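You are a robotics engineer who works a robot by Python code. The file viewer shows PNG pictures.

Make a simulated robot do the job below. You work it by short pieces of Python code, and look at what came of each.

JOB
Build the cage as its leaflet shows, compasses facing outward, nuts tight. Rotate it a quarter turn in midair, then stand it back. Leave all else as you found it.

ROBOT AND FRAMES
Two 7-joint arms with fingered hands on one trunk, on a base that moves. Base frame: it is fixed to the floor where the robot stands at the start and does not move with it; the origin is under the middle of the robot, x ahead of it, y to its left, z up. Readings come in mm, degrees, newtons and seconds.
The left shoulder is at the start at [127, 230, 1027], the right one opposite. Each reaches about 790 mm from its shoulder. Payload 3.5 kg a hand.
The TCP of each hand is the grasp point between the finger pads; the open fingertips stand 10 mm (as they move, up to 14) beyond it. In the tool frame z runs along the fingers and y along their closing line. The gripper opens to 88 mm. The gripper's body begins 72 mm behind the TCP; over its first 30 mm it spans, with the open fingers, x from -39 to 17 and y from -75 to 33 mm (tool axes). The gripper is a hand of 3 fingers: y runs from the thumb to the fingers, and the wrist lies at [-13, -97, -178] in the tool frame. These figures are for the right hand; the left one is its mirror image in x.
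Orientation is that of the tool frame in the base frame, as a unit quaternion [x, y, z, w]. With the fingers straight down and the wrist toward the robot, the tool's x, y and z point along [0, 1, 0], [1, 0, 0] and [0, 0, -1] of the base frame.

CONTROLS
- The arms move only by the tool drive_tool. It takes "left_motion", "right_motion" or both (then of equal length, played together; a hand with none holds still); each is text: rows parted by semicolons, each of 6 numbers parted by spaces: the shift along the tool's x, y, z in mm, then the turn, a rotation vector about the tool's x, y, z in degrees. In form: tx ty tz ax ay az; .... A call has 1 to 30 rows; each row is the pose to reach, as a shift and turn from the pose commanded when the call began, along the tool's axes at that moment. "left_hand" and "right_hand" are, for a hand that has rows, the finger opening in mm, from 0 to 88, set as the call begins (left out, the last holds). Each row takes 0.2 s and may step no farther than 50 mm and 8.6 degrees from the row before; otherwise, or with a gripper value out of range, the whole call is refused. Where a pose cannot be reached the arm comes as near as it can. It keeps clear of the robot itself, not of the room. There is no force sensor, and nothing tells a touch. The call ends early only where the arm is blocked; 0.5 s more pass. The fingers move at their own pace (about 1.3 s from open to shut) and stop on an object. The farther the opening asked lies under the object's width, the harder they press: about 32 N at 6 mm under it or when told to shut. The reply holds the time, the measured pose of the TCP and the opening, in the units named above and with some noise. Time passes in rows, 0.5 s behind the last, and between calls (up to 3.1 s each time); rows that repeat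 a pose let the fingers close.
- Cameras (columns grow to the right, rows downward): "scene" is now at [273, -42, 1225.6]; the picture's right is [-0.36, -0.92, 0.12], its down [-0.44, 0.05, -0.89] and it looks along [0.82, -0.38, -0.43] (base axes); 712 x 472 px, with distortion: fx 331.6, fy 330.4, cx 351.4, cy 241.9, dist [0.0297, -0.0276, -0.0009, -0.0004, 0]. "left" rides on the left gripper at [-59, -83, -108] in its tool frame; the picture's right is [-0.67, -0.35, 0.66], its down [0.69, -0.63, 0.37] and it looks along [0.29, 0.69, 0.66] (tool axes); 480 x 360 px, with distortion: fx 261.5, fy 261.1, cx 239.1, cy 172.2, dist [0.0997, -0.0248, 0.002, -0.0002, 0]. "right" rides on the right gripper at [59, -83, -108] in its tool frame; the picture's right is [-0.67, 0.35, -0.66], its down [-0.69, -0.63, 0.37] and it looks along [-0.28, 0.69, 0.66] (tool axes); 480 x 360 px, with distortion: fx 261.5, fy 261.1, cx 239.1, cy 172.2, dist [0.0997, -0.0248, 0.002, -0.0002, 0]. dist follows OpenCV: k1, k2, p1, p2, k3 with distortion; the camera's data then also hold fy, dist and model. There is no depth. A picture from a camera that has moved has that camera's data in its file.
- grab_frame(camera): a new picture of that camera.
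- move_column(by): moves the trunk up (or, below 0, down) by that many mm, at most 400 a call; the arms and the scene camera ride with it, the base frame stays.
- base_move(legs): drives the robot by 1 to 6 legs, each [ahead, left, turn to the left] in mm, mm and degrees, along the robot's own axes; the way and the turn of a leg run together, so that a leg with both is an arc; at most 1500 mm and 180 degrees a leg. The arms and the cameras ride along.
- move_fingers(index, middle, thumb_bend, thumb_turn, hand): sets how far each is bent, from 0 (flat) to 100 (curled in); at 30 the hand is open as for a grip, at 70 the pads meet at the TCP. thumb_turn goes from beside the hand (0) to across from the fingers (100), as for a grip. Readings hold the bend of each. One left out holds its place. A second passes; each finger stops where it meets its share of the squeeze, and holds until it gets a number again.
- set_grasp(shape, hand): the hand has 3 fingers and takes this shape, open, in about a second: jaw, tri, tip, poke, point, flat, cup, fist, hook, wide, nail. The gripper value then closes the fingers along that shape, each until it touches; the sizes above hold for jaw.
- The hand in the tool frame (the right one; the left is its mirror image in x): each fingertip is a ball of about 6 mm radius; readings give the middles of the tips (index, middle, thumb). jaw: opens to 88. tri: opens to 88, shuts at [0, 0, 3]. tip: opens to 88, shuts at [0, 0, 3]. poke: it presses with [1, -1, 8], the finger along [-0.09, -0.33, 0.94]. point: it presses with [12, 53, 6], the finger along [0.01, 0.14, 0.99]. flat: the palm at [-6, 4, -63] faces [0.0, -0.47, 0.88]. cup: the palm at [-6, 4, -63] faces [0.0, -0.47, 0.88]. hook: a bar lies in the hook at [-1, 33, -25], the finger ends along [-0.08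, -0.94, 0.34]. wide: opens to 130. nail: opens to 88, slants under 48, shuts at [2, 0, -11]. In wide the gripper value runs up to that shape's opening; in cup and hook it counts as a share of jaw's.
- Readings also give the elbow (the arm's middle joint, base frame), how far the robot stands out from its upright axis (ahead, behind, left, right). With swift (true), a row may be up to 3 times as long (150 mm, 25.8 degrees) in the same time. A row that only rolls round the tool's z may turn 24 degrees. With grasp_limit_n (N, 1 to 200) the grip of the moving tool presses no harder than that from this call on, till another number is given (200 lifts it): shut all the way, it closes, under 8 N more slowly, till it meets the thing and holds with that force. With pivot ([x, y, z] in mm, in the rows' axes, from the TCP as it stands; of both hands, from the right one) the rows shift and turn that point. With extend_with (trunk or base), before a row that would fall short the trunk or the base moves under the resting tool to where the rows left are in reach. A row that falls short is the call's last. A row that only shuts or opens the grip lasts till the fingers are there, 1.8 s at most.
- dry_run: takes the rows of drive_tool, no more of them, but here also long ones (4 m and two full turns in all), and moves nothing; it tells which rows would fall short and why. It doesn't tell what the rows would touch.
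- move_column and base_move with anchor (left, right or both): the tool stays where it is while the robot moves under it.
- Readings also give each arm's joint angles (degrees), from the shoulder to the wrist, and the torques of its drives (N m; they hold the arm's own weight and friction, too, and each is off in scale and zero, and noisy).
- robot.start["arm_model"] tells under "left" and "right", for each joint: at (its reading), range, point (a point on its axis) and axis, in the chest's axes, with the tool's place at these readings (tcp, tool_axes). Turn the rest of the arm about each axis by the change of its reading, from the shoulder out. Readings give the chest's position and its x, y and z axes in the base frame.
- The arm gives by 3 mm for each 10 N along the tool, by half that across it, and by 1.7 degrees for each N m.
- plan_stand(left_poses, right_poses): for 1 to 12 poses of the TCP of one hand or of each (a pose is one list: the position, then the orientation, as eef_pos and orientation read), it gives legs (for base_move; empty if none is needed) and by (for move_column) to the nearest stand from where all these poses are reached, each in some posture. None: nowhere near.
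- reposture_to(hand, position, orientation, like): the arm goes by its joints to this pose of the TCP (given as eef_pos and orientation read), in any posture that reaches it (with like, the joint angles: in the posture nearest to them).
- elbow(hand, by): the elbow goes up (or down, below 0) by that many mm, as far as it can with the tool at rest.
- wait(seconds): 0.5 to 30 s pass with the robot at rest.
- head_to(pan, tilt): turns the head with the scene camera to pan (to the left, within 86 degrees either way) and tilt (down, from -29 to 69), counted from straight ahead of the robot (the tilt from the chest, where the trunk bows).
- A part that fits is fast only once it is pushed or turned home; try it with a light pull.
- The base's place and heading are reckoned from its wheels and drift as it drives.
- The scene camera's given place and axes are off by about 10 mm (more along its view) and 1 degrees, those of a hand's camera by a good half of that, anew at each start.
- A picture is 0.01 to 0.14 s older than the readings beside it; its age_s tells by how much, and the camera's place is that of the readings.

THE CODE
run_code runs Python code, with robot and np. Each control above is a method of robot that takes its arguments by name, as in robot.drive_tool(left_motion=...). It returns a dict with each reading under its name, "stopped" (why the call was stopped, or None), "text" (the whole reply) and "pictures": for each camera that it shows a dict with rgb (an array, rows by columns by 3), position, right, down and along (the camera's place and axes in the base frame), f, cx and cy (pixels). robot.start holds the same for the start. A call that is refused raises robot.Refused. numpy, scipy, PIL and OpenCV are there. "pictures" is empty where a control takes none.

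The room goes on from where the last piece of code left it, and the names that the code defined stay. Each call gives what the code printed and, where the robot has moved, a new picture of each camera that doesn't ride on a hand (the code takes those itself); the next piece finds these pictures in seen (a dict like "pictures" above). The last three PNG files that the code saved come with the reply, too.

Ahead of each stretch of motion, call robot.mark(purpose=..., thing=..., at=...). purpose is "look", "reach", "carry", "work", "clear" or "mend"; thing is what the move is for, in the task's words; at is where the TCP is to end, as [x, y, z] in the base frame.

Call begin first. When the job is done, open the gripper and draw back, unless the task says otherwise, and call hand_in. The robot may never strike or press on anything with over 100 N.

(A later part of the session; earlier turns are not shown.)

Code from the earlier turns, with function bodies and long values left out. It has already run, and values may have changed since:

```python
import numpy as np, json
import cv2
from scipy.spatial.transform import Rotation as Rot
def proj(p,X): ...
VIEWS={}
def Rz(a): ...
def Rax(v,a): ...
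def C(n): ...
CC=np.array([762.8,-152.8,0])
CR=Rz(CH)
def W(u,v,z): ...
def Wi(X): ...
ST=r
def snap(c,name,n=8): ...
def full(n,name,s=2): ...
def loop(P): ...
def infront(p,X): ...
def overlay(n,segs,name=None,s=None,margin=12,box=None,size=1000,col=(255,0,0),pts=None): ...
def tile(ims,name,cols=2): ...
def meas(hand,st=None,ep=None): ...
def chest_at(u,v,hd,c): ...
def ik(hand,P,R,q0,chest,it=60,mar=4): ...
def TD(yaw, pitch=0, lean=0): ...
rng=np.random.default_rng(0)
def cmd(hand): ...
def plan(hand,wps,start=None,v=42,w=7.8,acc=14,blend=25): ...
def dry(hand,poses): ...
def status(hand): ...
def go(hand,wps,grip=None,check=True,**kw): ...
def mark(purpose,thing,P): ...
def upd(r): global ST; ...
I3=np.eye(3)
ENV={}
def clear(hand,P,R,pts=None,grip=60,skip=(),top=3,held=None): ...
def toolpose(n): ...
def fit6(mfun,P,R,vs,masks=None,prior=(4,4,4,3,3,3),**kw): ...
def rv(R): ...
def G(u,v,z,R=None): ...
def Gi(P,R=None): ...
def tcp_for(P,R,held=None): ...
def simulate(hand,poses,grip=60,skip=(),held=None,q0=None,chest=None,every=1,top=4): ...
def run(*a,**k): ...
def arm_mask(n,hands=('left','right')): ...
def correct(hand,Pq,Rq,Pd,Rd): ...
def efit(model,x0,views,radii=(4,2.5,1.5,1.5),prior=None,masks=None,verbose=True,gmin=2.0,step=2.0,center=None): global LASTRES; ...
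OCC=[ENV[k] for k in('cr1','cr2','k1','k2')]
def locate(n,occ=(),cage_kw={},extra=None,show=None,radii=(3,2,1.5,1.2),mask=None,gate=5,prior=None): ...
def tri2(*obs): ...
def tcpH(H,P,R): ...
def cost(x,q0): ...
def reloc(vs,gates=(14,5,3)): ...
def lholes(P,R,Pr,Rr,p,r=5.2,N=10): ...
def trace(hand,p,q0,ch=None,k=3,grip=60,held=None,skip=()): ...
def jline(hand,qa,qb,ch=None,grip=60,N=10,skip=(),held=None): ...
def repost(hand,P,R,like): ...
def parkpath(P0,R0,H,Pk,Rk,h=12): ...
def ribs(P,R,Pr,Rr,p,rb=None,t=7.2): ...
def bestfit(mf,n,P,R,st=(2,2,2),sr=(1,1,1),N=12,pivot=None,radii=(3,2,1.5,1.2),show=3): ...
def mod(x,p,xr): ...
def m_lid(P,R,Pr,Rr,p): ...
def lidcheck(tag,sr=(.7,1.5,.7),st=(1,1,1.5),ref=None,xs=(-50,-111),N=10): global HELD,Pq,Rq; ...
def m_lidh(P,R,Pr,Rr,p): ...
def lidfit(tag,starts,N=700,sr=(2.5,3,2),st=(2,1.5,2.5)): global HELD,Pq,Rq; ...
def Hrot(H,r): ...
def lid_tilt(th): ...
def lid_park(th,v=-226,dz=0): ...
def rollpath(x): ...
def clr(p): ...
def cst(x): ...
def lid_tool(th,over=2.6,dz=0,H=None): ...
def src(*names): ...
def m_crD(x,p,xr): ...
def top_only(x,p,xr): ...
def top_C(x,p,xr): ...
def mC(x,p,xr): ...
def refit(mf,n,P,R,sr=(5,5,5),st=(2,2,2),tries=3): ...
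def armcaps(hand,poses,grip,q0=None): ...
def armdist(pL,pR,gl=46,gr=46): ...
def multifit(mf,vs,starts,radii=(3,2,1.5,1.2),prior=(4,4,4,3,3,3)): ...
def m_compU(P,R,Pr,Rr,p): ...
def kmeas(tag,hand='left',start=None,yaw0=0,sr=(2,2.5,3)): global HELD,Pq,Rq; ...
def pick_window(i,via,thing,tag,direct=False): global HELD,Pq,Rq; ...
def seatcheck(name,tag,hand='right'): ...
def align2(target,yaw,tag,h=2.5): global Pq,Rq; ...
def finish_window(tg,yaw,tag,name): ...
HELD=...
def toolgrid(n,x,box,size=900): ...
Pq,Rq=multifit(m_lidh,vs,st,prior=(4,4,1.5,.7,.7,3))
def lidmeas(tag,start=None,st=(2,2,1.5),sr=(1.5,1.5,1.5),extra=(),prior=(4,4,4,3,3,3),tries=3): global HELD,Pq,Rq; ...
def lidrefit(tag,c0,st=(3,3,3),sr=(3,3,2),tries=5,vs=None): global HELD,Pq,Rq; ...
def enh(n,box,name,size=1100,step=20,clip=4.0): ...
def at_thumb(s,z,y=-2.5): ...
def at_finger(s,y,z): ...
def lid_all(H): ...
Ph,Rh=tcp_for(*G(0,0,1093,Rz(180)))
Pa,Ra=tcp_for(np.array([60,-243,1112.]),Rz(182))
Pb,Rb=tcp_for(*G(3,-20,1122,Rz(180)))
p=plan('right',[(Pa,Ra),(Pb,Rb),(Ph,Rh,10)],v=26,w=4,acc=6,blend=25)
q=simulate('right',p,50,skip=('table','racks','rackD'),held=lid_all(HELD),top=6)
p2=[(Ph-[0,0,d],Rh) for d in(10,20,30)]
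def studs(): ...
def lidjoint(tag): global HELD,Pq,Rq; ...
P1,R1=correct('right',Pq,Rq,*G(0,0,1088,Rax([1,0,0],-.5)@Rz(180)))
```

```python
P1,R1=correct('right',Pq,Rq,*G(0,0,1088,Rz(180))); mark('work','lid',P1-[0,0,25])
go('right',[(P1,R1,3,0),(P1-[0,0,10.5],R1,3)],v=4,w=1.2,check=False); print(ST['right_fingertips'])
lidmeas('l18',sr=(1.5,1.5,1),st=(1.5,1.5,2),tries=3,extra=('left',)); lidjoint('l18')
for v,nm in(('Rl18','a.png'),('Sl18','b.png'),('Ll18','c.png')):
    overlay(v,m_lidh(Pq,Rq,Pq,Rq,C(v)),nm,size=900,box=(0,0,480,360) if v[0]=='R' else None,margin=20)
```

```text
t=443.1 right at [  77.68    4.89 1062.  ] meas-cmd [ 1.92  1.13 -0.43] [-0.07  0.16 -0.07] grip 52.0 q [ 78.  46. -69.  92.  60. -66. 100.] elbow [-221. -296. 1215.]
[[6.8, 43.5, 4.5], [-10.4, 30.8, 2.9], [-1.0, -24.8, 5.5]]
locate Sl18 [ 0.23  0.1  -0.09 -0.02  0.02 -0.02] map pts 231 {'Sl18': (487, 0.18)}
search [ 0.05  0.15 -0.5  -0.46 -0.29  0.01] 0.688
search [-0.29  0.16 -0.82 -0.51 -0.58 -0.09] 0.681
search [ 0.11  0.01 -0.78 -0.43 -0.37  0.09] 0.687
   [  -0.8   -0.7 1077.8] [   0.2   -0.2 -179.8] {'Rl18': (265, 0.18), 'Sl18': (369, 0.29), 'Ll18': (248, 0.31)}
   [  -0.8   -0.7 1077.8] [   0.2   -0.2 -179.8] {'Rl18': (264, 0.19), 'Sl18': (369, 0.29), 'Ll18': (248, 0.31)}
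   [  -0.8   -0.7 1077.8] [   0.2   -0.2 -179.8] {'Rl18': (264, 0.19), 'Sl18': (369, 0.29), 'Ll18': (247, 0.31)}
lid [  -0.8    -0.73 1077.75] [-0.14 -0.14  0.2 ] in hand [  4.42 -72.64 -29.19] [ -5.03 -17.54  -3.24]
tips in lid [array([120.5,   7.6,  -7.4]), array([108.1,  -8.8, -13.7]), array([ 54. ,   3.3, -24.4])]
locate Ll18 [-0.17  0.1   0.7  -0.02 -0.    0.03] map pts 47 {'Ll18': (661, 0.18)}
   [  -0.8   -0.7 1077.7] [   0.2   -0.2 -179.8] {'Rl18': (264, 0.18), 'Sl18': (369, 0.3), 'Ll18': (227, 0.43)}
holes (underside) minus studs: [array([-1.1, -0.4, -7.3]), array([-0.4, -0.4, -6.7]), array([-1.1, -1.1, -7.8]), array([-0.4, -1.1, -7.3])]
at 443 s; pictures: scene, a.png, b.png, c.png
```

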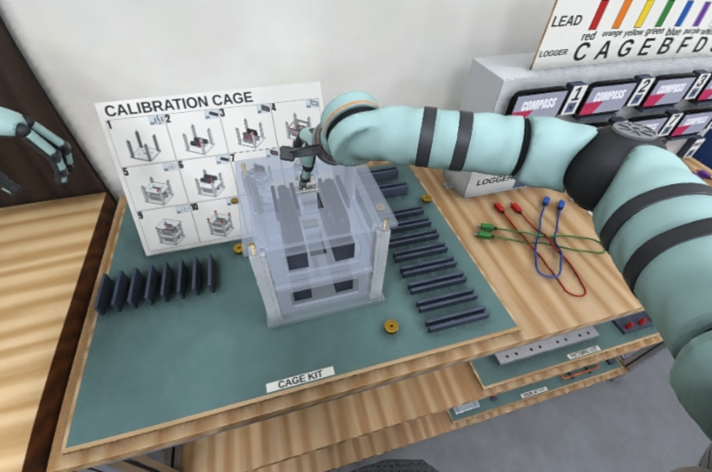

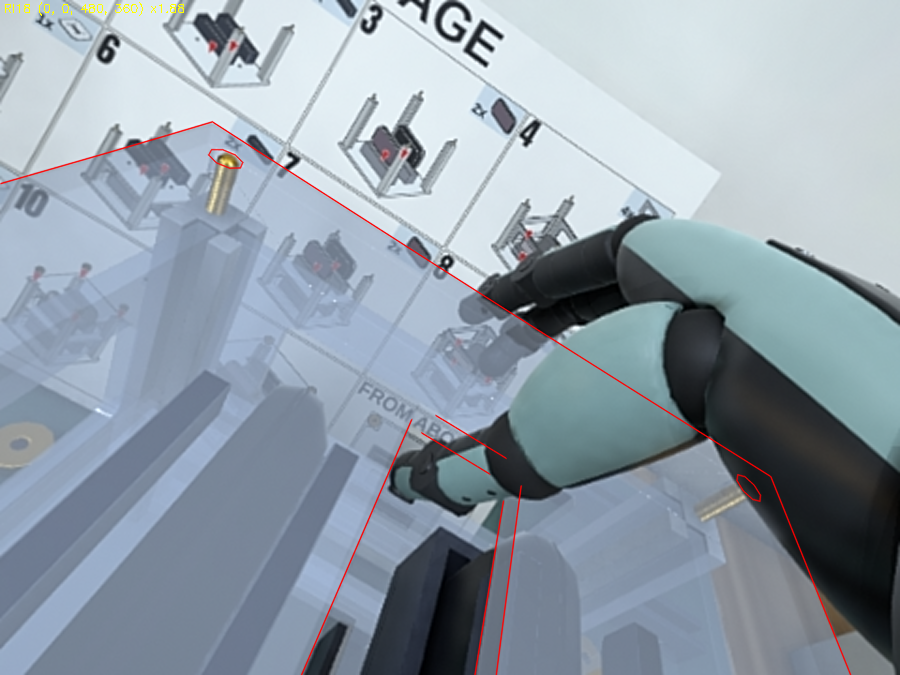

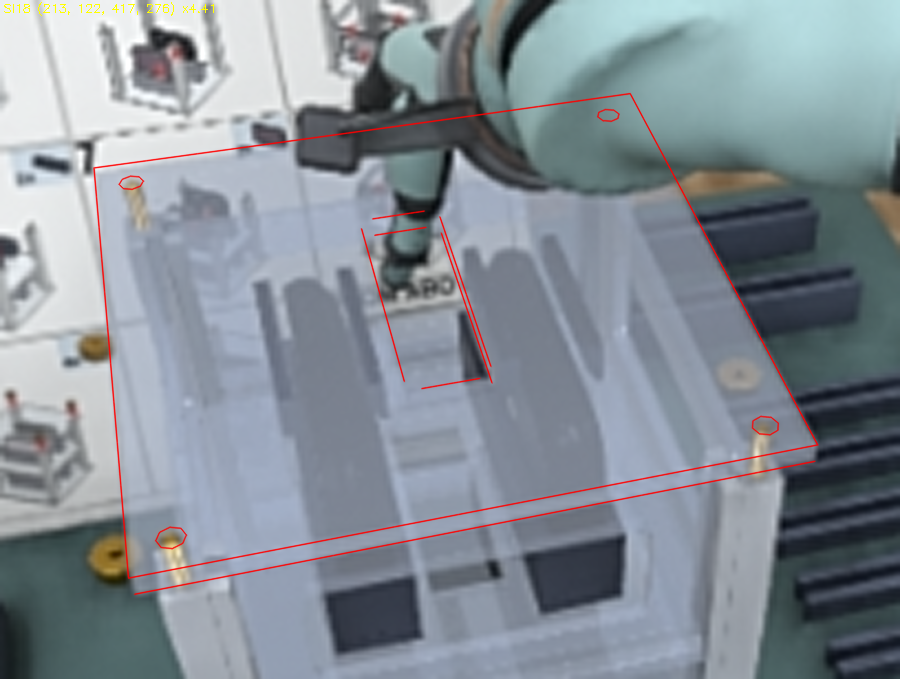

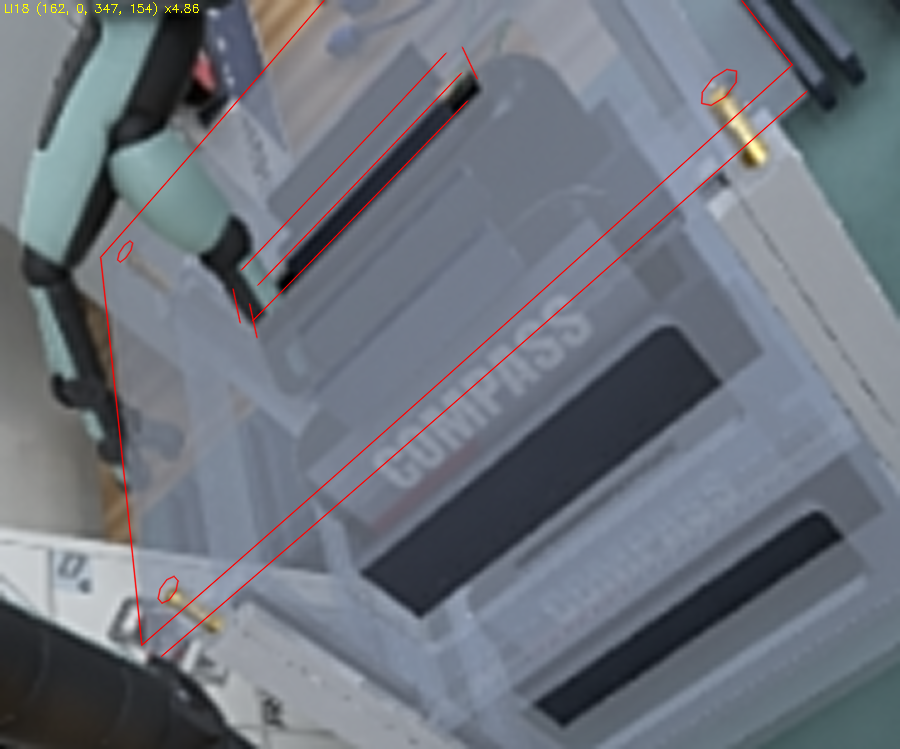

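```python
P1,R1=cmd('right'); go('right',[(P1+[0.3,0,-15.5],R1,4)],v=4,check=False); print(ST['right_fingertips'])
lidmeas('l19',sr=(1,1,1),st=(1,1,2),tries=3,extra=('left',)); lidjoint('l19')
for v,nm in(('Rl19','a.png'),('Sl19','b.png'),('Ll19','c.png')):
    overlay(v,m_lidh(Pq,Rq,Pq,Rq,C(v)),nm,size=900,box=(0,0,480,360) if v[0]=='R' else None,margin=20)
```

```text
t=444.2 right at [  76.09    4.17 1049.8 ] meas-cmd [0.02 0.41 2.87] [-0.1  -0.03  0.06] grip 52.0 q [ 77.  45. -69.  92.  58. -64. 100.] elbow [-218. -294. 1208.]
[[6.8, 43.5, 4.5], [-10.4, 30.8, 2.9], [-1.3, -23.1, 4.7]]
locate Sl19 [ 0.16  0.06  0.   -0.02  0.03 -0.02] map pts 257 {'Sl19': (452, 0.17)}
search [ 0.4  -0.07  0.21  0.34 -0.02  0.17] 0.741
search [-0.06  0.13  0.59  0.3   0.14  0.03] 0.743
search [0.09 0.08 0.58 0.3  0.11 0.09] 0.744
   [  -0.4   -0.6 1063.9] [   0.2    0.2 -179.6] {'Rl19': (261, 0.18), 'Sl19': (335, 0.2), 'Ll19': (272, 0.2)}
   [  -0.4   -0.6 1063.9] [   0.2    0.2 -179.6] {'Rl19': (260, 0.18), 'Sl19': (334, 0.2), 'Ll19': (271, 0.2)}
   [  -0.4   -0.6 1063.9] [   0.2    0.2 -179.6] {'Rl19': (260, 0.18), 'Sl19': (334, 0.2), 'Ll19': (271, 0.2)}
lid [  -0.38   -0.58 1063.91] [ 0.1  -0.1   0.37] in hand [  4.41 -72.35 -29.6 ] [ -4.98 -17.21  -3.35]
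tips in lid [array([120.3,   7.3,  -7.8]), array([107.9,  -9. , -14. ]), array([ 55.3,   2.6, -23.8])]
locate Ll19 [-0.11  0.05  0.6  -0.02 -0.01  0.02] map pts 44 {'Ll19': (649, 0.18)}
   [  -0.2   -0.6 1063.8] [   0.2    0.1 -179.6] {'Rl19': (264, 0.16), 'Sl19': (334, 0.2), 'Ll19': (271, 0.19)}
holes (underside) minus studs: [array([ -0.9,   0.1, -20.8]), array([  0.5,   0.1, -21.1]), array([ -0.9,  -1.3, -21.2]), array([  0.5,  -1.3, -21.5])]
at 444 s; pictures: scene, a.png, b.png, c.png
```

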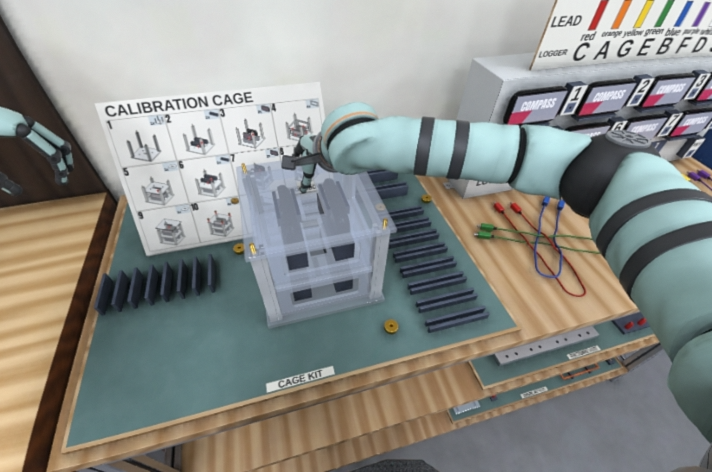

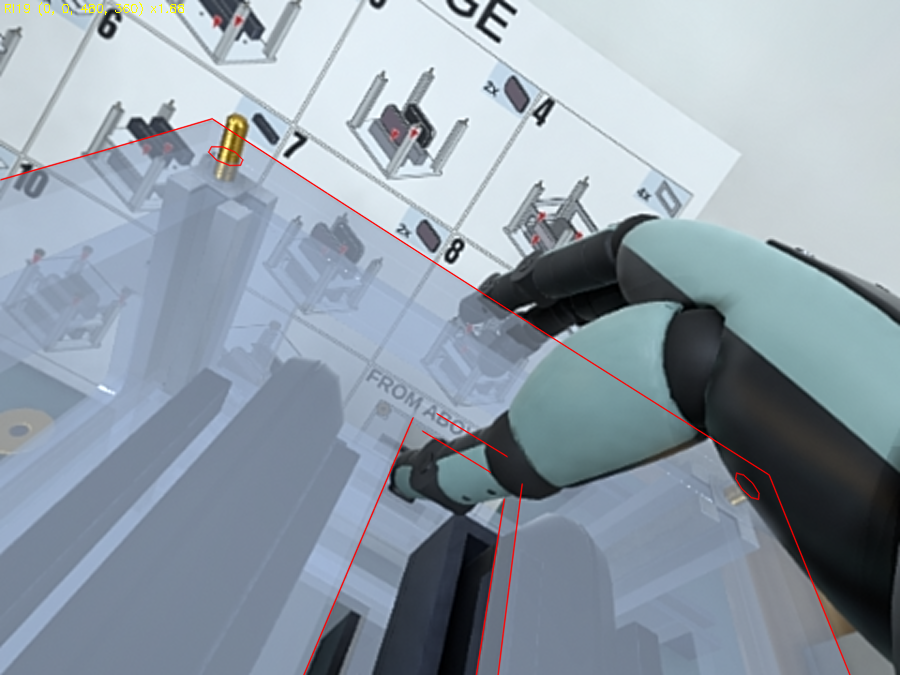

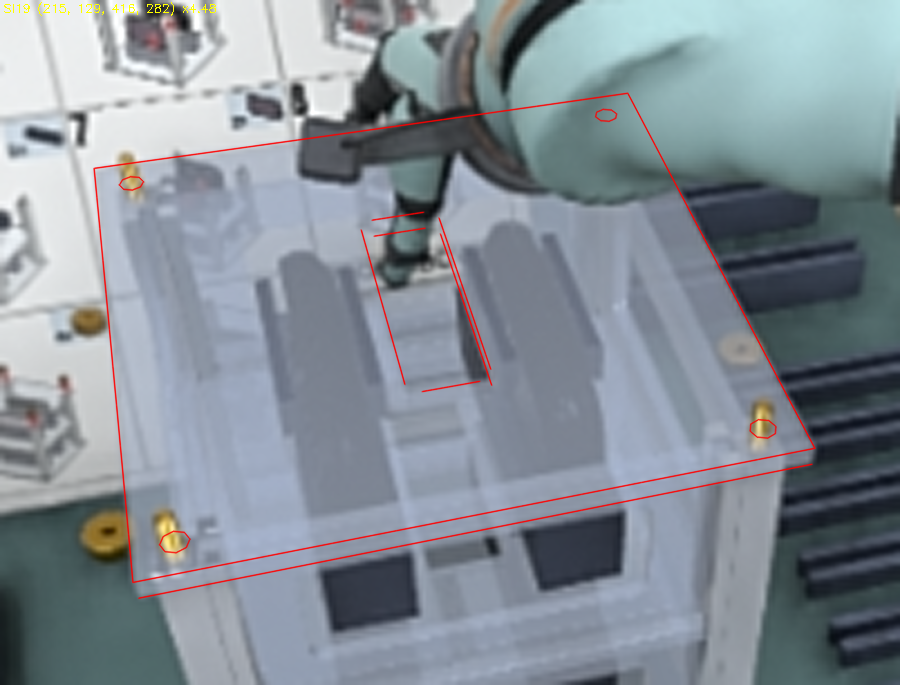

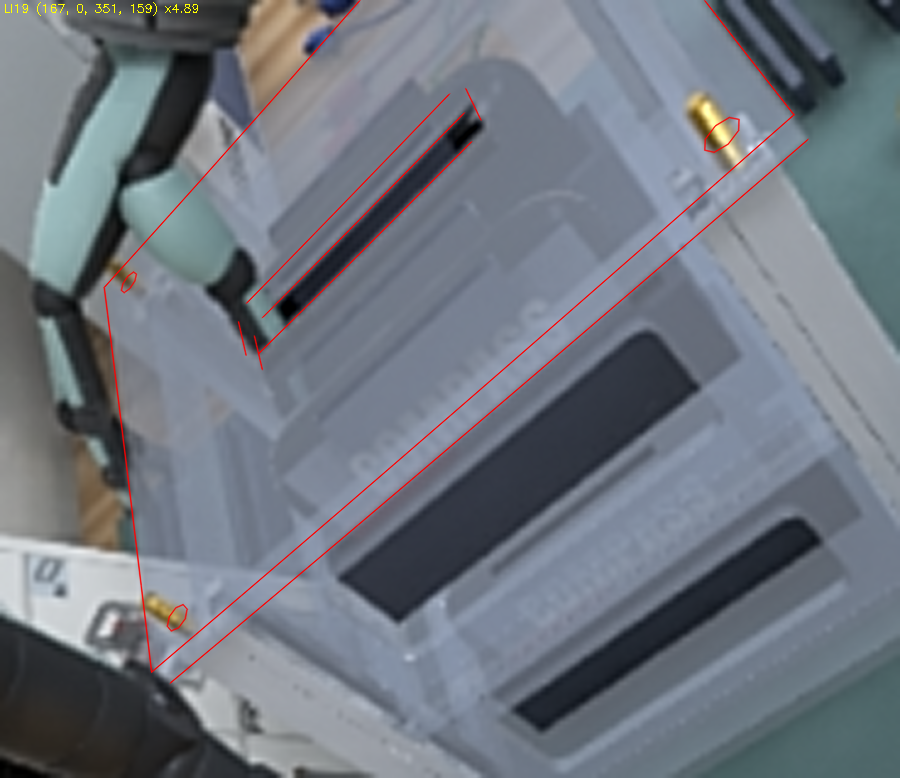

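```python
LIDF=(Pq.copy(),Rq.copy()); ENV['lid']=(Pq.copy(),Rq.copy(),np.array([222.,222,8]))
nut0={'nF':(-170,-100),'nL':(87,150),'nB':(150,-195),'nR':(150,-310)}
def views_of(P,maxd=420):
    out=[]
    for n,v in VIEWS.items():
        if v.get('ep')!=2: continue
        p=C(n); X=W(*P)
        if not infront(p,[X])[0]: continue
        uv=proj(p,[X])[0]; H,Wd=v['rgb'].shape[:2]; d=np.linalg.norm(X-p['position'])
        if 15<uv[0]<Wd-15 and 15<uv[1]<H-15 and d<maxd: out.append((round(d),n,np.round(uv)))
    return sorted(out,key=lambda t:t[0])
for k,(u,v) in nut0.items(): print(k,[(a,b) for a,b,_ in views_of([u,v,874.])][:14])
def nutcrop(n,k,r=32):
    uv=proj(C(n),[W(*nut0[k],874)])[0].astype(int); return overlay(n,[],box=(max(uv[0]-r,0),max(uv[1]-r,0),uv[0]+r,uv[1]+r),size=450)
tile([nutcrop('Rw1c','nF'),nutcrop('Rw3c','nL'),nutcrop('Rw3d','nL'),nutcrop('Lk3d','nF'),nutcrop('Rl15','nB'),nutcrop('Lc3','nL')],'a.png',3)
```

```text
nF [(219, 'Rw1a'), (335, 'Lk2h'), (347, 'Rw1f'), (357, 'Lk2e'), (359, 'Lk2g'), (362, 'Lk2f'), (366, 'Lk2d'), (391, 'Lk3e'), (405, 'S75'), (409, 'Lk3d'), (418, 'Rw1e_in')]
nL [(290, 'Lk2b'), (327, 'Lk2'), (343, 'Rd6'), (349, 'Rd5'), (349, 'Lk2c'), (352, 'Rd4'), (355, 'Rw3f'), (385, 'Rw1f')]
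nB [(135, 'Rl10'), (135, 'Rl12'), (137, 'Rl11'), (146, 'Rl8'), (147, 'Rl7'), (148, 'Rl3'), (148, 'Rl4'), (148, 'Rl9'), (157, 'Rl14'), (158, 'Rl13'), (163, 'Rl5'), (163, 'Rl6'), (171, 'Rl2'), (187, 'Rpk2')]
nR [(186, 'Rl8'), (187, 'Rl9'), (188, 'Rl3'), (188, 'Rl4'), (188, 'Rl7'), (200, 'Rl5'), (200, 'Rl6'), (201, 'Rpk2'), (211, 'Rl2'), (220, 'Rpk1'), (248, 'Rl1'), (379, 'Rw4a'), (403, 'Rw4b'), (413, 'Rw3a')]
at 444 s; pictures: a.png
```

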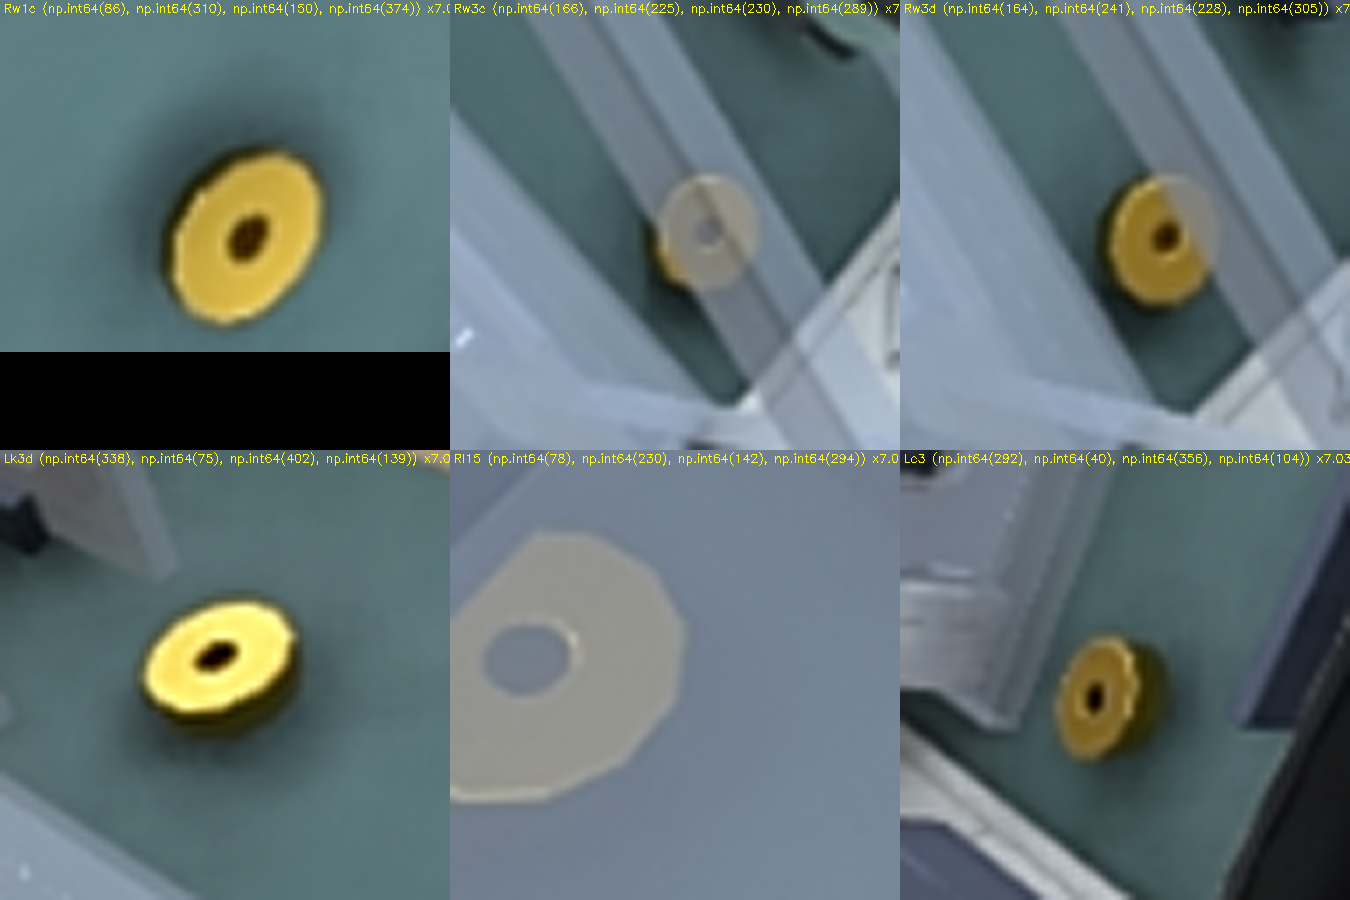

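```python
NS=[13.,9.,3.2]
def m_nut(P,R,Pr,Rr,p,ns=None,N=24,hole=True,bottom=True):
    """P = centre of the top face"""
    r,h,rh=NS if ns is None else ns; a=np.arange(N)*2*np.pi/N; c=np.c_[np.cos(a),np.sin(a),0*a]
    f=lambda A:(np.array(A)@R.T+P)@CR.T+CC
    S=loop(f(c*r))+(loop(f(c[::2]*rh)) if hole else [])
    if bottom:
        d=Rr.T@(Wi(p['position'])-Pr); B=f(c*r-[0,0,h])
        for i in range(N):
            m=(c[i]+c[(i+1)%N])/2
            if m@(d-m*r)>0.05*np.linalg.norm(d): S.append((B[i],B[(i+1)%N]))
    return S
NUT={}
for k,vs in(('nL',['Lk2b','Lk2c','Lc3','Rw3d','Sw0','Sk2']),('nF',['Rw1c','Lk3d','Lk2h','Lk3e','Sw0','Sk2'])):
    f=lambda x,p,xr:m_nut(x[:3],I3,xr[:3],I3,p,ns=x[3:])
    x0=np.array([*nut0[k],879,13,9,3.2]); 
    # coarse: centroid of brass pixels
    obs=[]
    for v in vs:
        p=C(v); uv=proj(p,[W(*x0[:3])])[0]; r=int(22*p['f']/np.linalg.norm(W(*x0[:3])-p['position']))+4; X0,Y0=max(int(uv[0])-r,0),max(int(uv[1])-r,0); c=p['rgb'][Y0:int(uv[1])+r,X0:int(uv[0])+r].astype(float)
        m=(c[...,0]-c[...,2]>45)&(c[...,0]>100); yy,xx=np.nonzero(m); obs.append((v,np.array([xx.mean()+X0,yy.mean()+Y0])))
    X,er=tri2(*obs); print(k,X,er); x0[:3]=X
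    x=efit(f,x0,vs,radii=(2.5,1.5,1.2),prior=[3,3,3,2,4,1]); NUT[k]=x[:3]
    tile([overlay(v,f(x,C(v),x),size=400,margin=8) for v in vs],'a.png' if k=='nL' else 'b.png',3)
```

```text
code279:22: RuntimeWarning: Mean of empty slice.
  m=(c[...,0]-c[...,2]>45)&(c[...,0]>100); yy,xx=np.nonzero(m); obs.append((v,np.array([xx.mean()+X0,yy.mean()+Y0])))
numpy/_core/_methods.py:144: RuntimeWarning: invalid value encountered in scalar divide
  ret = ret.dtype.type(ret / rcount)
nL [nan nan nan] [nan, nan, nan, nan, nan, nan]
Traceback (most recent call last):
  File "code279", line 24, in <module>
    x=efit(f,x0,vs,radii=(2.5,1.5,1.2),prior=[3,3,3,2,4,1]); NUT[k]=x[:3]
  File "code44", line 59, in efit
    s=least_squares(res,x,loss='soft_l1' if rad>2 else 'cauchy',f_scale=0.4,max_nfev=25); x=s.x
ValueError: Initial guess is outside of provided bounds
at 444 s; pictures: none, as the robot has not moved
```

```python
def brass(v,P,rad=22):
    p=C(v); X=W(*P); uv=proj(p,[X])[0]; r=int(rad*p['f']/np.linalg.norm(X-p['position']))+4; X0,Y0=max(int(uv[0])-r,0),max(int(uv[1])-r,0); c=p['rgb'][Y0:int(uv[1])+r,X0:int(uv[0])+r].astype(float)
    m=(c[...,0]-c[...,2]>45)&(c[...,0]>100); yy,xx=np.nonzero(m)
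    return None if len(xx)<12 else np.array([xx.mean()+X0,yy.mean()+Y0])
for k,vs in(('nL',['Lk2b','Lk2c','Lc3','Rw3d','Sw0','Sk2']),('nF',['Rw1c','Lk3d','Lk2h','Lk3e','Sw0','Sk2'])):
    f=lambda x,p,xr:m_nut(x[:3],I3,xr[:3],I3,p,ns=x[3:])
    x0=np.array([*nut0[k],879,13,9,3.2]); obs=[(v,brass(v,x0[:3])) for v in vs]; obs=[o for o in obs if o[1] is not None]; vs=[o[0] for o in obs]
    X,er=tri2(*obs); print(k,X,er); x0[:3]=X
    x=efit(f,x0,vs,radii=(2.5,1.5,1.2),prior=[3,3,3,2,4,1]); NUT[k]=x[:3]
    tile([overlay(v,f(x,C(v),x),size=400,margin=8) for v in vs],'a.png' if k=='nL' else 'b.png',3)
```

```text
nL [ 94.63 147.74 878.15] [5.5, 2.2, 3.1, 0.7, 2.5]
fit [ 91.58 148.31 879.71  12.53   9.1    2.37] +- [0.14 0.19 0.23 0.13 0.34 0.2 ] {'Lk2b': (42, 0.55), 'Lc3': (94, 0.15), 'Rw3d': (63, 0.5), 'Sw0': (68, 0.54), 'Sk2': (65, 0.5)}
nF [-169.75  -99.39  883.1 ] [0.2, 0.9, 1.4, 0.4, 0.1, 0.1]
fit [-169.44  -99.54  883.27   12.22    9.13    2.98] +- [0.07 0.1  0.16 0.06 0.29 0.1 ] {'Rw1c': (92, 0.18), 'Lk3d': (92, 0.42), 'Lk2h': (75, 0.58), 'Lk3e': (94, 0.18), 'Sw0': (92, 0.16), 'Sk2': (93, 0.16)}
at 444 s; pictures: a.png, b.png
```

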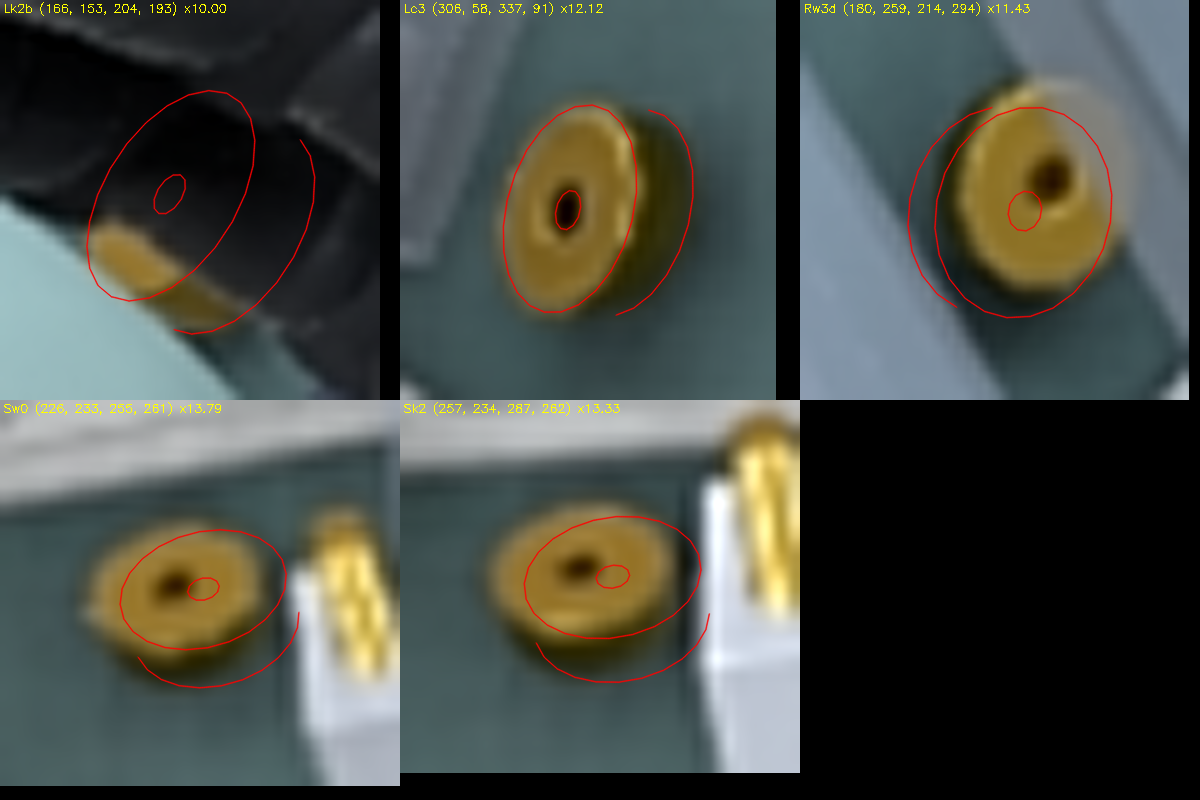

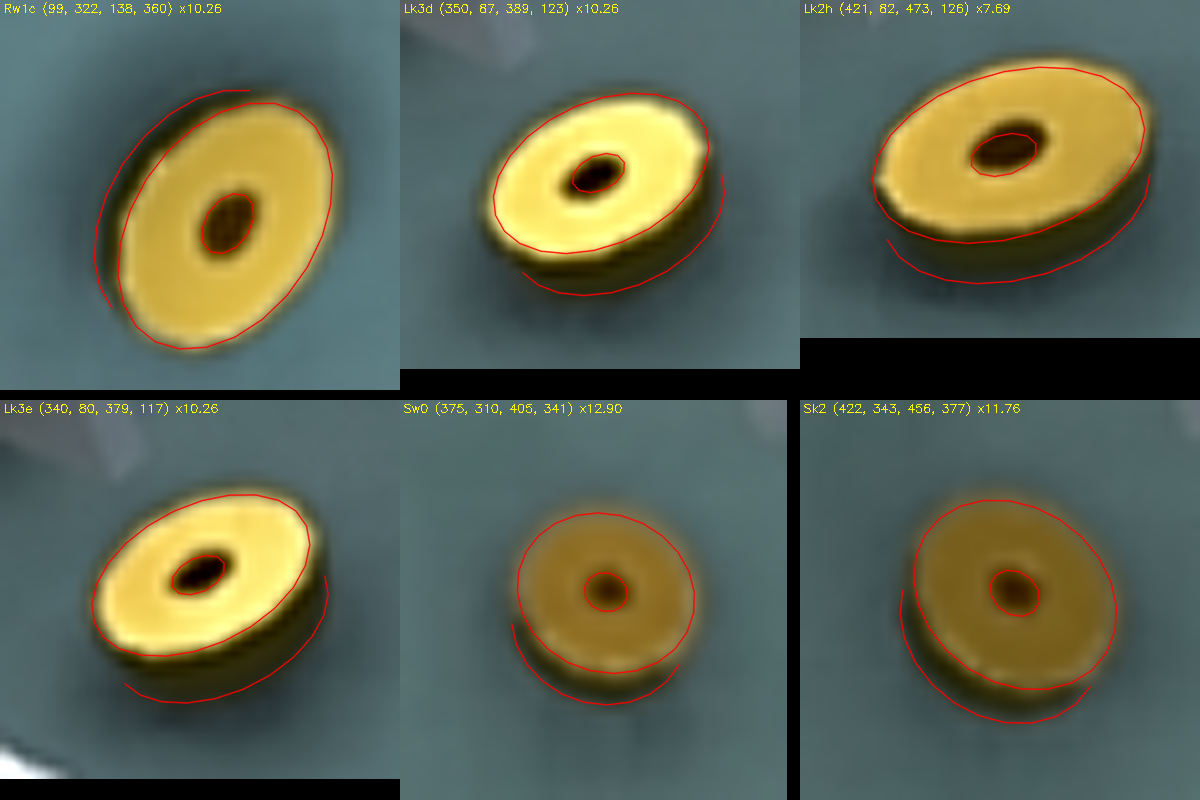

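```python
NS=[12.3,7.5,3.0]
mark('clear','lid',cmd('right')[0]+[0,0,60]); upd(robot.set_grasp(shape='tri',hand='right')); print(ST['right_fingertips'],ST['right_bend']); status('right')
Pt,Rt=meas('right'); print([np.round(Gi(Pt+Rt@np.array(t)),1) for t in ST['right_fingertips']])
def yawrange(hand,P,ch,q0,y0,grip=36,step=10,skip=()):
    q,e1,e2,pts=ik(hand,P,TD(y0),q0,ch,it=80); out=[]
    if e1>1: return 'start fails'
    for sg in(1,-1):
        qq=q.copy(); y=y0; last=None
        while abs(y-y0)<300:
            q2,e1,e2,pts=ik(hand,P,TD(y+sg*step),qq,ch,it=10,mar=3); c=clear(hand,P,TD(y+sg*step),pts,grip,skip,top=1)[0]
            if e1>1 or e2>.5 or q2[3]<20 or np.abs(q2-qq).max()>40: last='ik'; break
            if c[0]<4: last=c; break
            qq=q2; y+=sg*step
        out.append((y,last,np.round(qq).astype(int).tolist()))
    return out
SK=('lid','studFL','studFR','studBL','studBR','postFL','postFR','postBL','postBR','wB2','wF2','wL2','wR2')
for c in(80,205):
    chh=chest_at(-540,69,0,c)
    for nm,(a,b) in dict(FR=(-1,-1),FL=(-1,1),BR=(1,-1),BL=(1,1)).items():
        P=G(a*97.5,b*97.5,1085); print(c,nm,'R',yawrange('right',P,chh,[80,50,-60,90,110,-100,60],30,skip=SK)); 
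        if b>0: print(c,nm,'L',yawrange('left',P,chh,[80,50,-60,90,110,-100,60],-30,skip=SK))
```

```text
[[7.2, 49.5, 1.9], [-6.9, 50.1, 3.3], [-0.1, -48.8, 1.3]] [29.0, 30.0, 35.0, 98.0]
t=445.1 right at [  76.13    3.66 1048.1 ] meas-cmd [ 0.06 -0.1   1.17] [-0.1  -0.03  0.06] grip 81.8 q [ 76.  45. -69.  92.  58. -64. 100.] elbow [-219. -293. 1208.]
[array([ 124.4,    6.8, 1057.4]), array([ 125.6,   -6.3, 1052. ]), array([  28.3,    3.2, 1035.6])]
80 FR R [(100, 'ik', [82, 66, -32, 102, 159, -113, 0]), (-80, 'ik', [167, 42, -138, 108, 158, -101, 167])]
80 FL R [(130, 'ik', [101, 32, -46, 79, 160, -118, -12]), (-60, 'ik', [157, 21, -114, 86, 161, -111, 169])]
80 FL L [(60, 'ik', [161, 29, -121, 98, 157, -103, 164]), (-120, 'ik', [97, 44, -45, 90, 158, -113, -7])]
80 BR R [(90, 'ik', [103, 38, -38, 34, 144, -128, -19]), (-90, 'ik', [128, 25, -114, 35, 157, -140, 168])]
80 BL R [(80, 'ik', [111, 17, -36, 27, 120, -106, -12]), (-40, 'ik', [122, 9, -70, 34, 106, -127, 129])]
80 BL L [(60, 'ik', [124, 14, -82, 33, 124, -137, 149]), (-90, 'ik', [110, 22, -36, 23, 131, -118, -21])]
205 FR R [(130, 'ik', [73, 53, -52, 85, 160, -119, -40]), (-80, 'ik', [142, 28, -142, 104, 143, -78, 167])]
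205 FL R [(150, 'ik', [88, 20, -59, 59, 160, -125, -45]), (-70, 'ik', [138, 5, -126, 76, 158, -96, 169])]
205 FL L [(70, 'ik', [142, 11, -132, 89, 153, -84, 164]), (-140, 'ik', [83, 33, -58, 74, 157, -117, -41])]
205 BR R [(70, 'ik', [81, 33, -36, 38, 118, -98, -25]), (-80, 'ik', [96, 13, -62, 22, 90, -130, 149])]
205 BL R [(60, 'ik', [90, 12, -42, 29, 101, -80, -9]), (-30, 'ik', [99, 0, -61, 24, 74, -100, 105])]
205 BL L [(50, 'ik', [98, 3, -61, 23, 79, -113, 124]), (-70, 'ik', [88, 18, -39, 29, 110, -89, -22])]
at 445 s; pictures: scene
```

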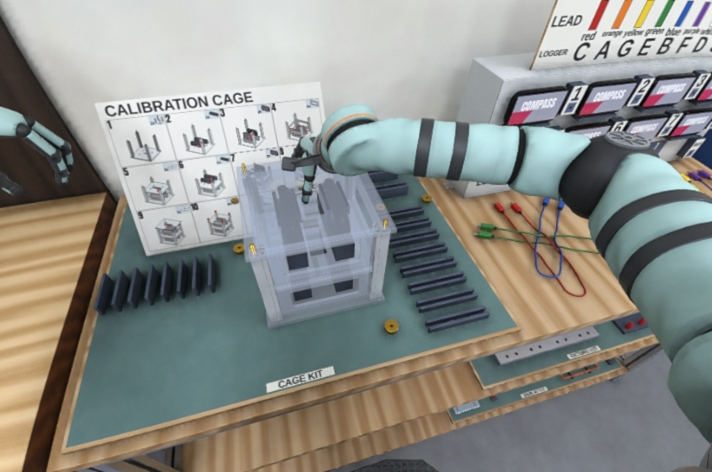

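```python
P0,R0=cmd('right'); nF=NUT['nF']; RN=TD(90); gN=np.array([nF[0],nF[1],882.3])
p1=plan('right',[(P0+[0,0,50],R0,16),(np.array([-20,-90,1135.]),TD(35)),(np.array([-165,-130,1100.]),TD(75)),(np.array([-172,-104,990.]),RN),(gN+[0,0,35],RN,20)],blend=30)
q=trace('right',p1,ST['right_joint angles'],k=3,grip=60,skip=('table',)); trace('right',[(gN,RN)],q,grip=38,skip=('table',)); print(len(p1)); assert dry('right',p1+[(gN,RN)])
mark('reach','nut',gN); run(right=p1[:4],quiet=True); print(ST['right_fingertips']); run(right=p1[4:],rg=38); print(ST['right_fingertips'])
snap('right','Rn1'); snap('scene','Sn1')
def nutfit(vs,P,R=I3,prior=(3,3,1.5,.3,.3,.01),radii=(5,3,2,1.5),masks=None,show='a.png',**kw):
    mf=lambda P,R,Pr,Rr,p:m_nut(P,R,Pr,Rr,p,**kw)
    a,b=fit6(mf,P,R,vs,{v:arm_mask(v) for v in vs} if masks is None else masks,radii=radii,prior=prior,verbose=False); print('nut',a,rv(b),LASTRES)
    if show: tile([overlay(v,mf(a,b,a,b,C(v)),size=700,margin=25) for v in vs],show,min(len(vs),2))
    return a,b
Nq,NR=nutfit(['Rn1'],nF); full('Rn1','b.png',2)
```

```text
0 [ 77.  45. -69.  91.  59. -64.  99.] err 0 elb [-219. -294. 1212.] [(-11, 'thumb1', 'lid'), (8, 'mid1', 'wB2')]
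3 [ 81.  48. -68.  93.  67. -67.  95.] err 0 elb [-221. -302. 1237.] [(11, 'thumb1', 'lid'), (33, 'thumb1', 'k3')]
6 [ 84.  60. -68. 101.  86. -65.  67.] err 0 elb [-250. -347. 1269.] [(35, 'thumb1', 'lid'), (46, 'thumb1', 'k3')]
9 [ 83.  70. -65. 108. 107. -68.  38.] err 0 elb [-288. -386. 1287.] [(50, 'thumb1', 'studFR'), (52, 'thumb1', 'lid')]
12 [ 73.  82. -59. 120. 122. -64.   8.] err 0 elb [-341. -426. 1279.] [(20, 'mid1', 'studFR'), (33, 'mid1', 'lid')]
15 [ 61.  81. -58. 124. 126. -62. -17.] err 0 elb [-352. -435. 1248.] [(33, 'mid0', 'lid'), (39, 'mid0', 'postFR')]
18 [ 54.  72. -62. 118. 118. -59. -27.] err 0 elb [-333. -421. 1197.] [(34, 'palm', 'lid'), (38, 'palm', 'postFR')]
21 [ 50.  68. -64. 114. 113. -56. -31.] err 0 elb [-331. -413. 1167.] [(37, 'neck', 'lid'), (37, 'palm', 'postFR')]
0 [ 47.  65. -65. 110. 110. -54. -34.] err 0 elb [-332. -407. 1146.] [(37, 'palm', 'deck'), (37, 'palm', 'postFR')]
22
dry right 23 every row is in reach
[[6.6, 46.0, 2.8], [-6.9, 50.1, 3.3], [-0.1, -49.3, 1.1]]
t=453.1 right at [-168.42 -100.12  916.8 ] meas-cmd [ 1.02 -0.58 -0.5 ] [-0.1   0.24 -0.12] grip 35.5 q [ 51.  68. -64. 116. 112. -56. -29.] elbow [-327. -418. 1169.]
[[6.9, 25.4, 4.3], [-7.4, 25.1, 3.7], [0.2, -25.7, 2.1]]
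nut [-170.83 -100.76  883.63] [-0.15  0.09  0.  ] {'Rn1': (89, 0.3)}
at 453 s; pictures: scene, a.png, b.png
```

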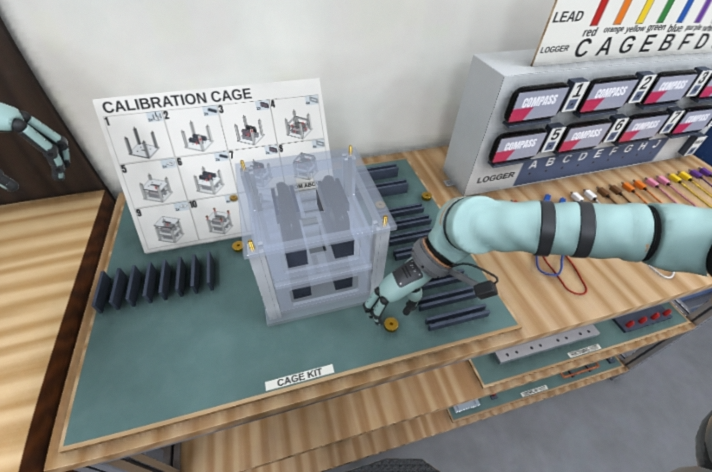

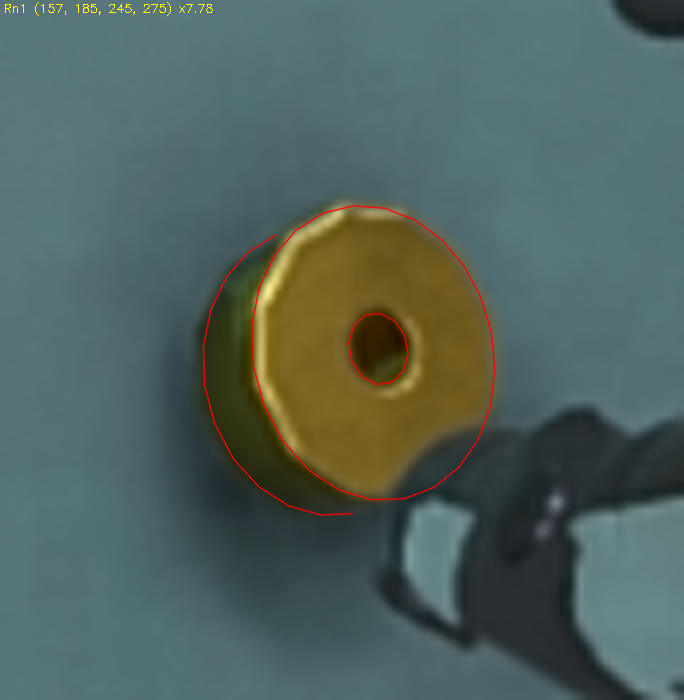

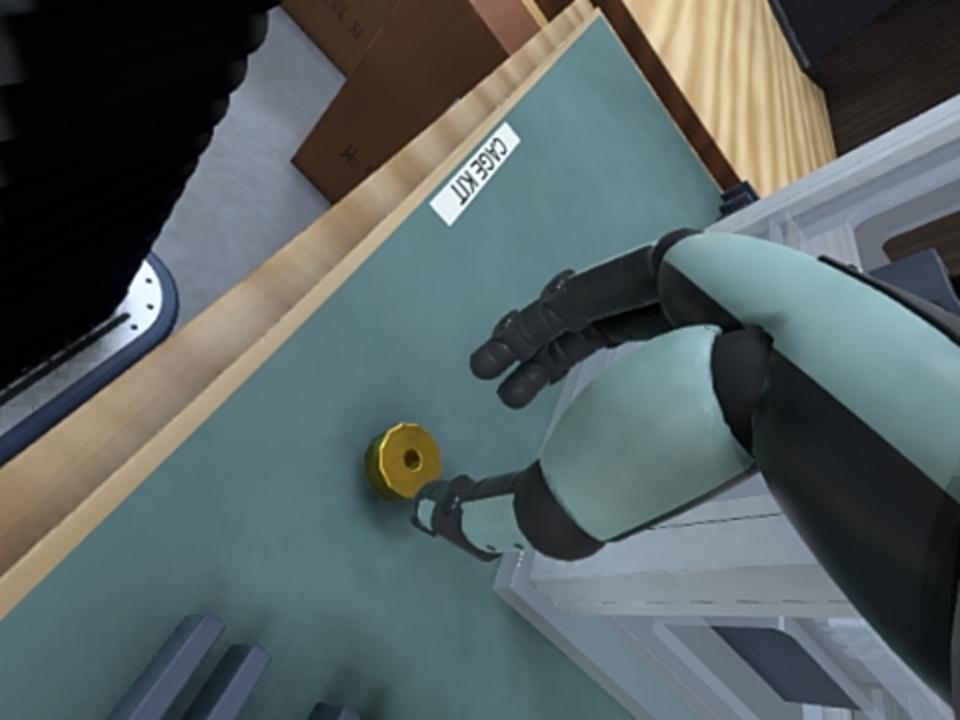

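```python
Pt,Rt=toolpose('Rn1'); Pc,Rc=cmd('right'); e=Pt-Pc; print(e)
gN=Nq+[0,0,-1.4]-e-Rc@[0,0.3,0]; print(gN)
go('right',[(gN,RN,12)],check=False)
def nuthand(tag,hand='right',start=None,show='a.png',extra=()):
    global Nq,NR,HN
    n=hand[0].upper()+tag; snap(hand,n); Pt,Rt=toolpose(n); c=(Pt+Rt@HN[0],Rt@HN[1]) if start is None else start
    m=nut_mask(n); best=None
    for i in range(8):
        P=c[0]+(rng.normal(size=3)*1.2 if i else 0); R=Rot.from_rotvec(np.radians(np.r_[rng.normal(size=2)*4,0])*(i>0)).as_matrix()@c[1]
        a,b=fit6(m_nut,P,R,[n],{n:m},radii=(4,2.5,1.5),prior=(2,2,2,8,8,.01),verbose=False); k,r=LASTRES[n]
        if best is None or k/(r+.1)>best[0]: best=(k/(r+.1),a,b,k,r)
    _,Nq,NR,k,r=best; HN=(Rt.T@(Nq-Pt),Rt.T@NR); ax=HN[1][:,2]
    print('nut top in tool',HN[0],'axis tilt (x,y) deg',np.degrees(np.arctan2(ax[:2],-ax[2])),(k,r),'tips',ST[hand+'_fingertips'])
    if show: overlay(n,m_nut(Nq,NR,Nq,NR,C(n)),show,size=700,margin=25)
def nut_mask(n):
    c=VIEWS[n]['rgb'].astype(float); m=((c[...,0]-c[...,2]>8)&(c[...,1]-c[...,2]>8)).astype(np.uint8)
    return cv2.dilate(m,np.ones((3,3),np.uint8))
HN=(np.array([0,0,-1.4]),RN.T); nuthand('n2',start=(Nq,I3))
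```

```text
[-0.71  1.25  0.99]
[-170.12 -102.32  881.24]
t=454.2 right at [-170.83 -100.94  882.4 ] meas-cmd [-0.71  1.38  1.16] [-0.1   0.24 -0.12] grip 35.5 q [ 47.  66. -65. 112. 109. -54. -33.] elbow [-333. -410. 1145.]
nut top in tool [ 0.55 -1.31 -1.25] axis tilt (x,y) deg [ 0.73 -0.94] (88, 0.14) tips [[6.9, 25.4, 4.3], [-7.4, 25.1, 3.7], [0.2, -25.7, 2.1]]
at 454 s; pictures: scene, a.png
```

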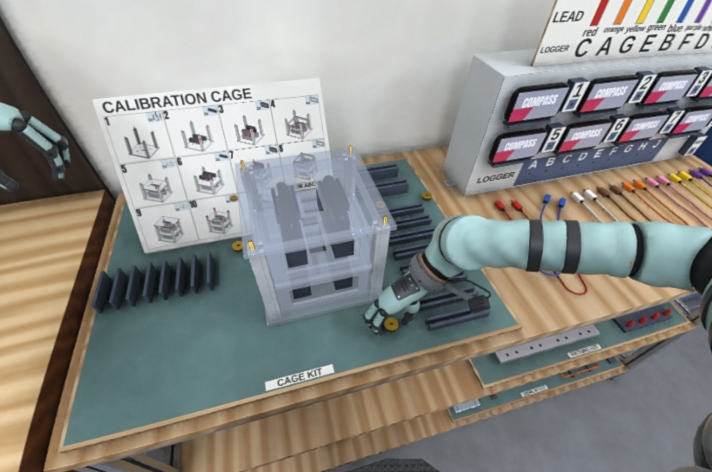

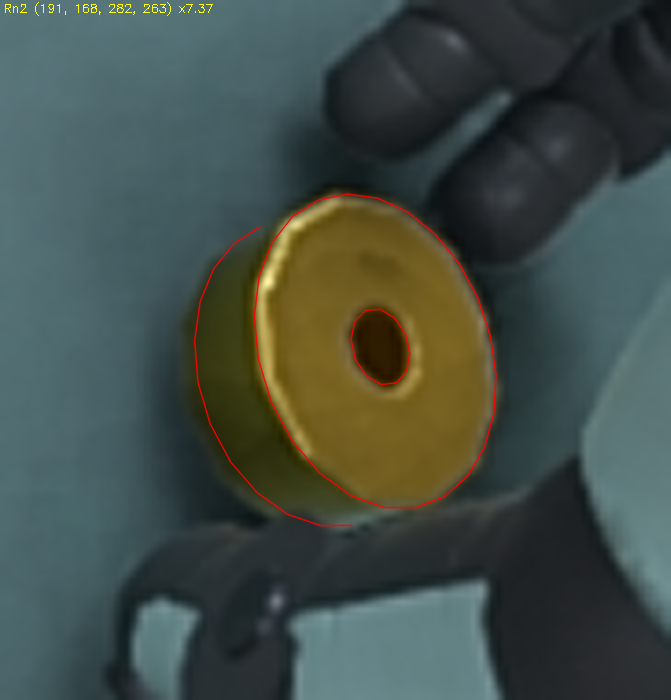

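```python
NS=[12.3,9.2,3.0]
run(right=[cmd('right')]*2,rg=0,grasp_limit_n=20); nuthand('n3',show='b.png')
P0,R0=cmd('right'); mark('carry','nut',P0+[0,0,30]); run(right=[(P0+[0,0,d],R0) for d in(6,16,30)]); nuthand('n4')
```

```text
t=455.7 right at [-171.06 -101.11  882.6 ] meas-cmd [-0.94  1.2   1.36] [-0.1   0.24 -0.12] grip 16.4 q [ 47.  66. -65. 112. 109. -54. -33.] elbow [-331. -411. 1146.]
nut top in tool [-0.09 -1.64 -1.8 ] axis tilt (x,y) deg [1.82 0.9 ] (58, 0.11) tips [[8.1, 13.6, 2.7], [-7.1, 14.5, 2.4], [-0.3, -14.8, 1.8]]
t=456.7 right at [-168.17 -100.55  911.6 ] meas-cmd [1.95 1.77 0.36] [-0.11  0.12 -0.24] grip 15.6 q [ 50.  68. -64. 115. 112. -56. -30.] elbow [-333. -417. 1166.]
nut top in tool [-0.38 -1.44 -1.42] axis tilt (x,y) deg [0.98 0.32] (57, 0.16) tips [[6.3, 12.0, 2.8], [-7.1, 14.5, 2.4], [-0.2, -15.0, 2.6]]
at 457 s; pictures: scene, b.png, a.png
```

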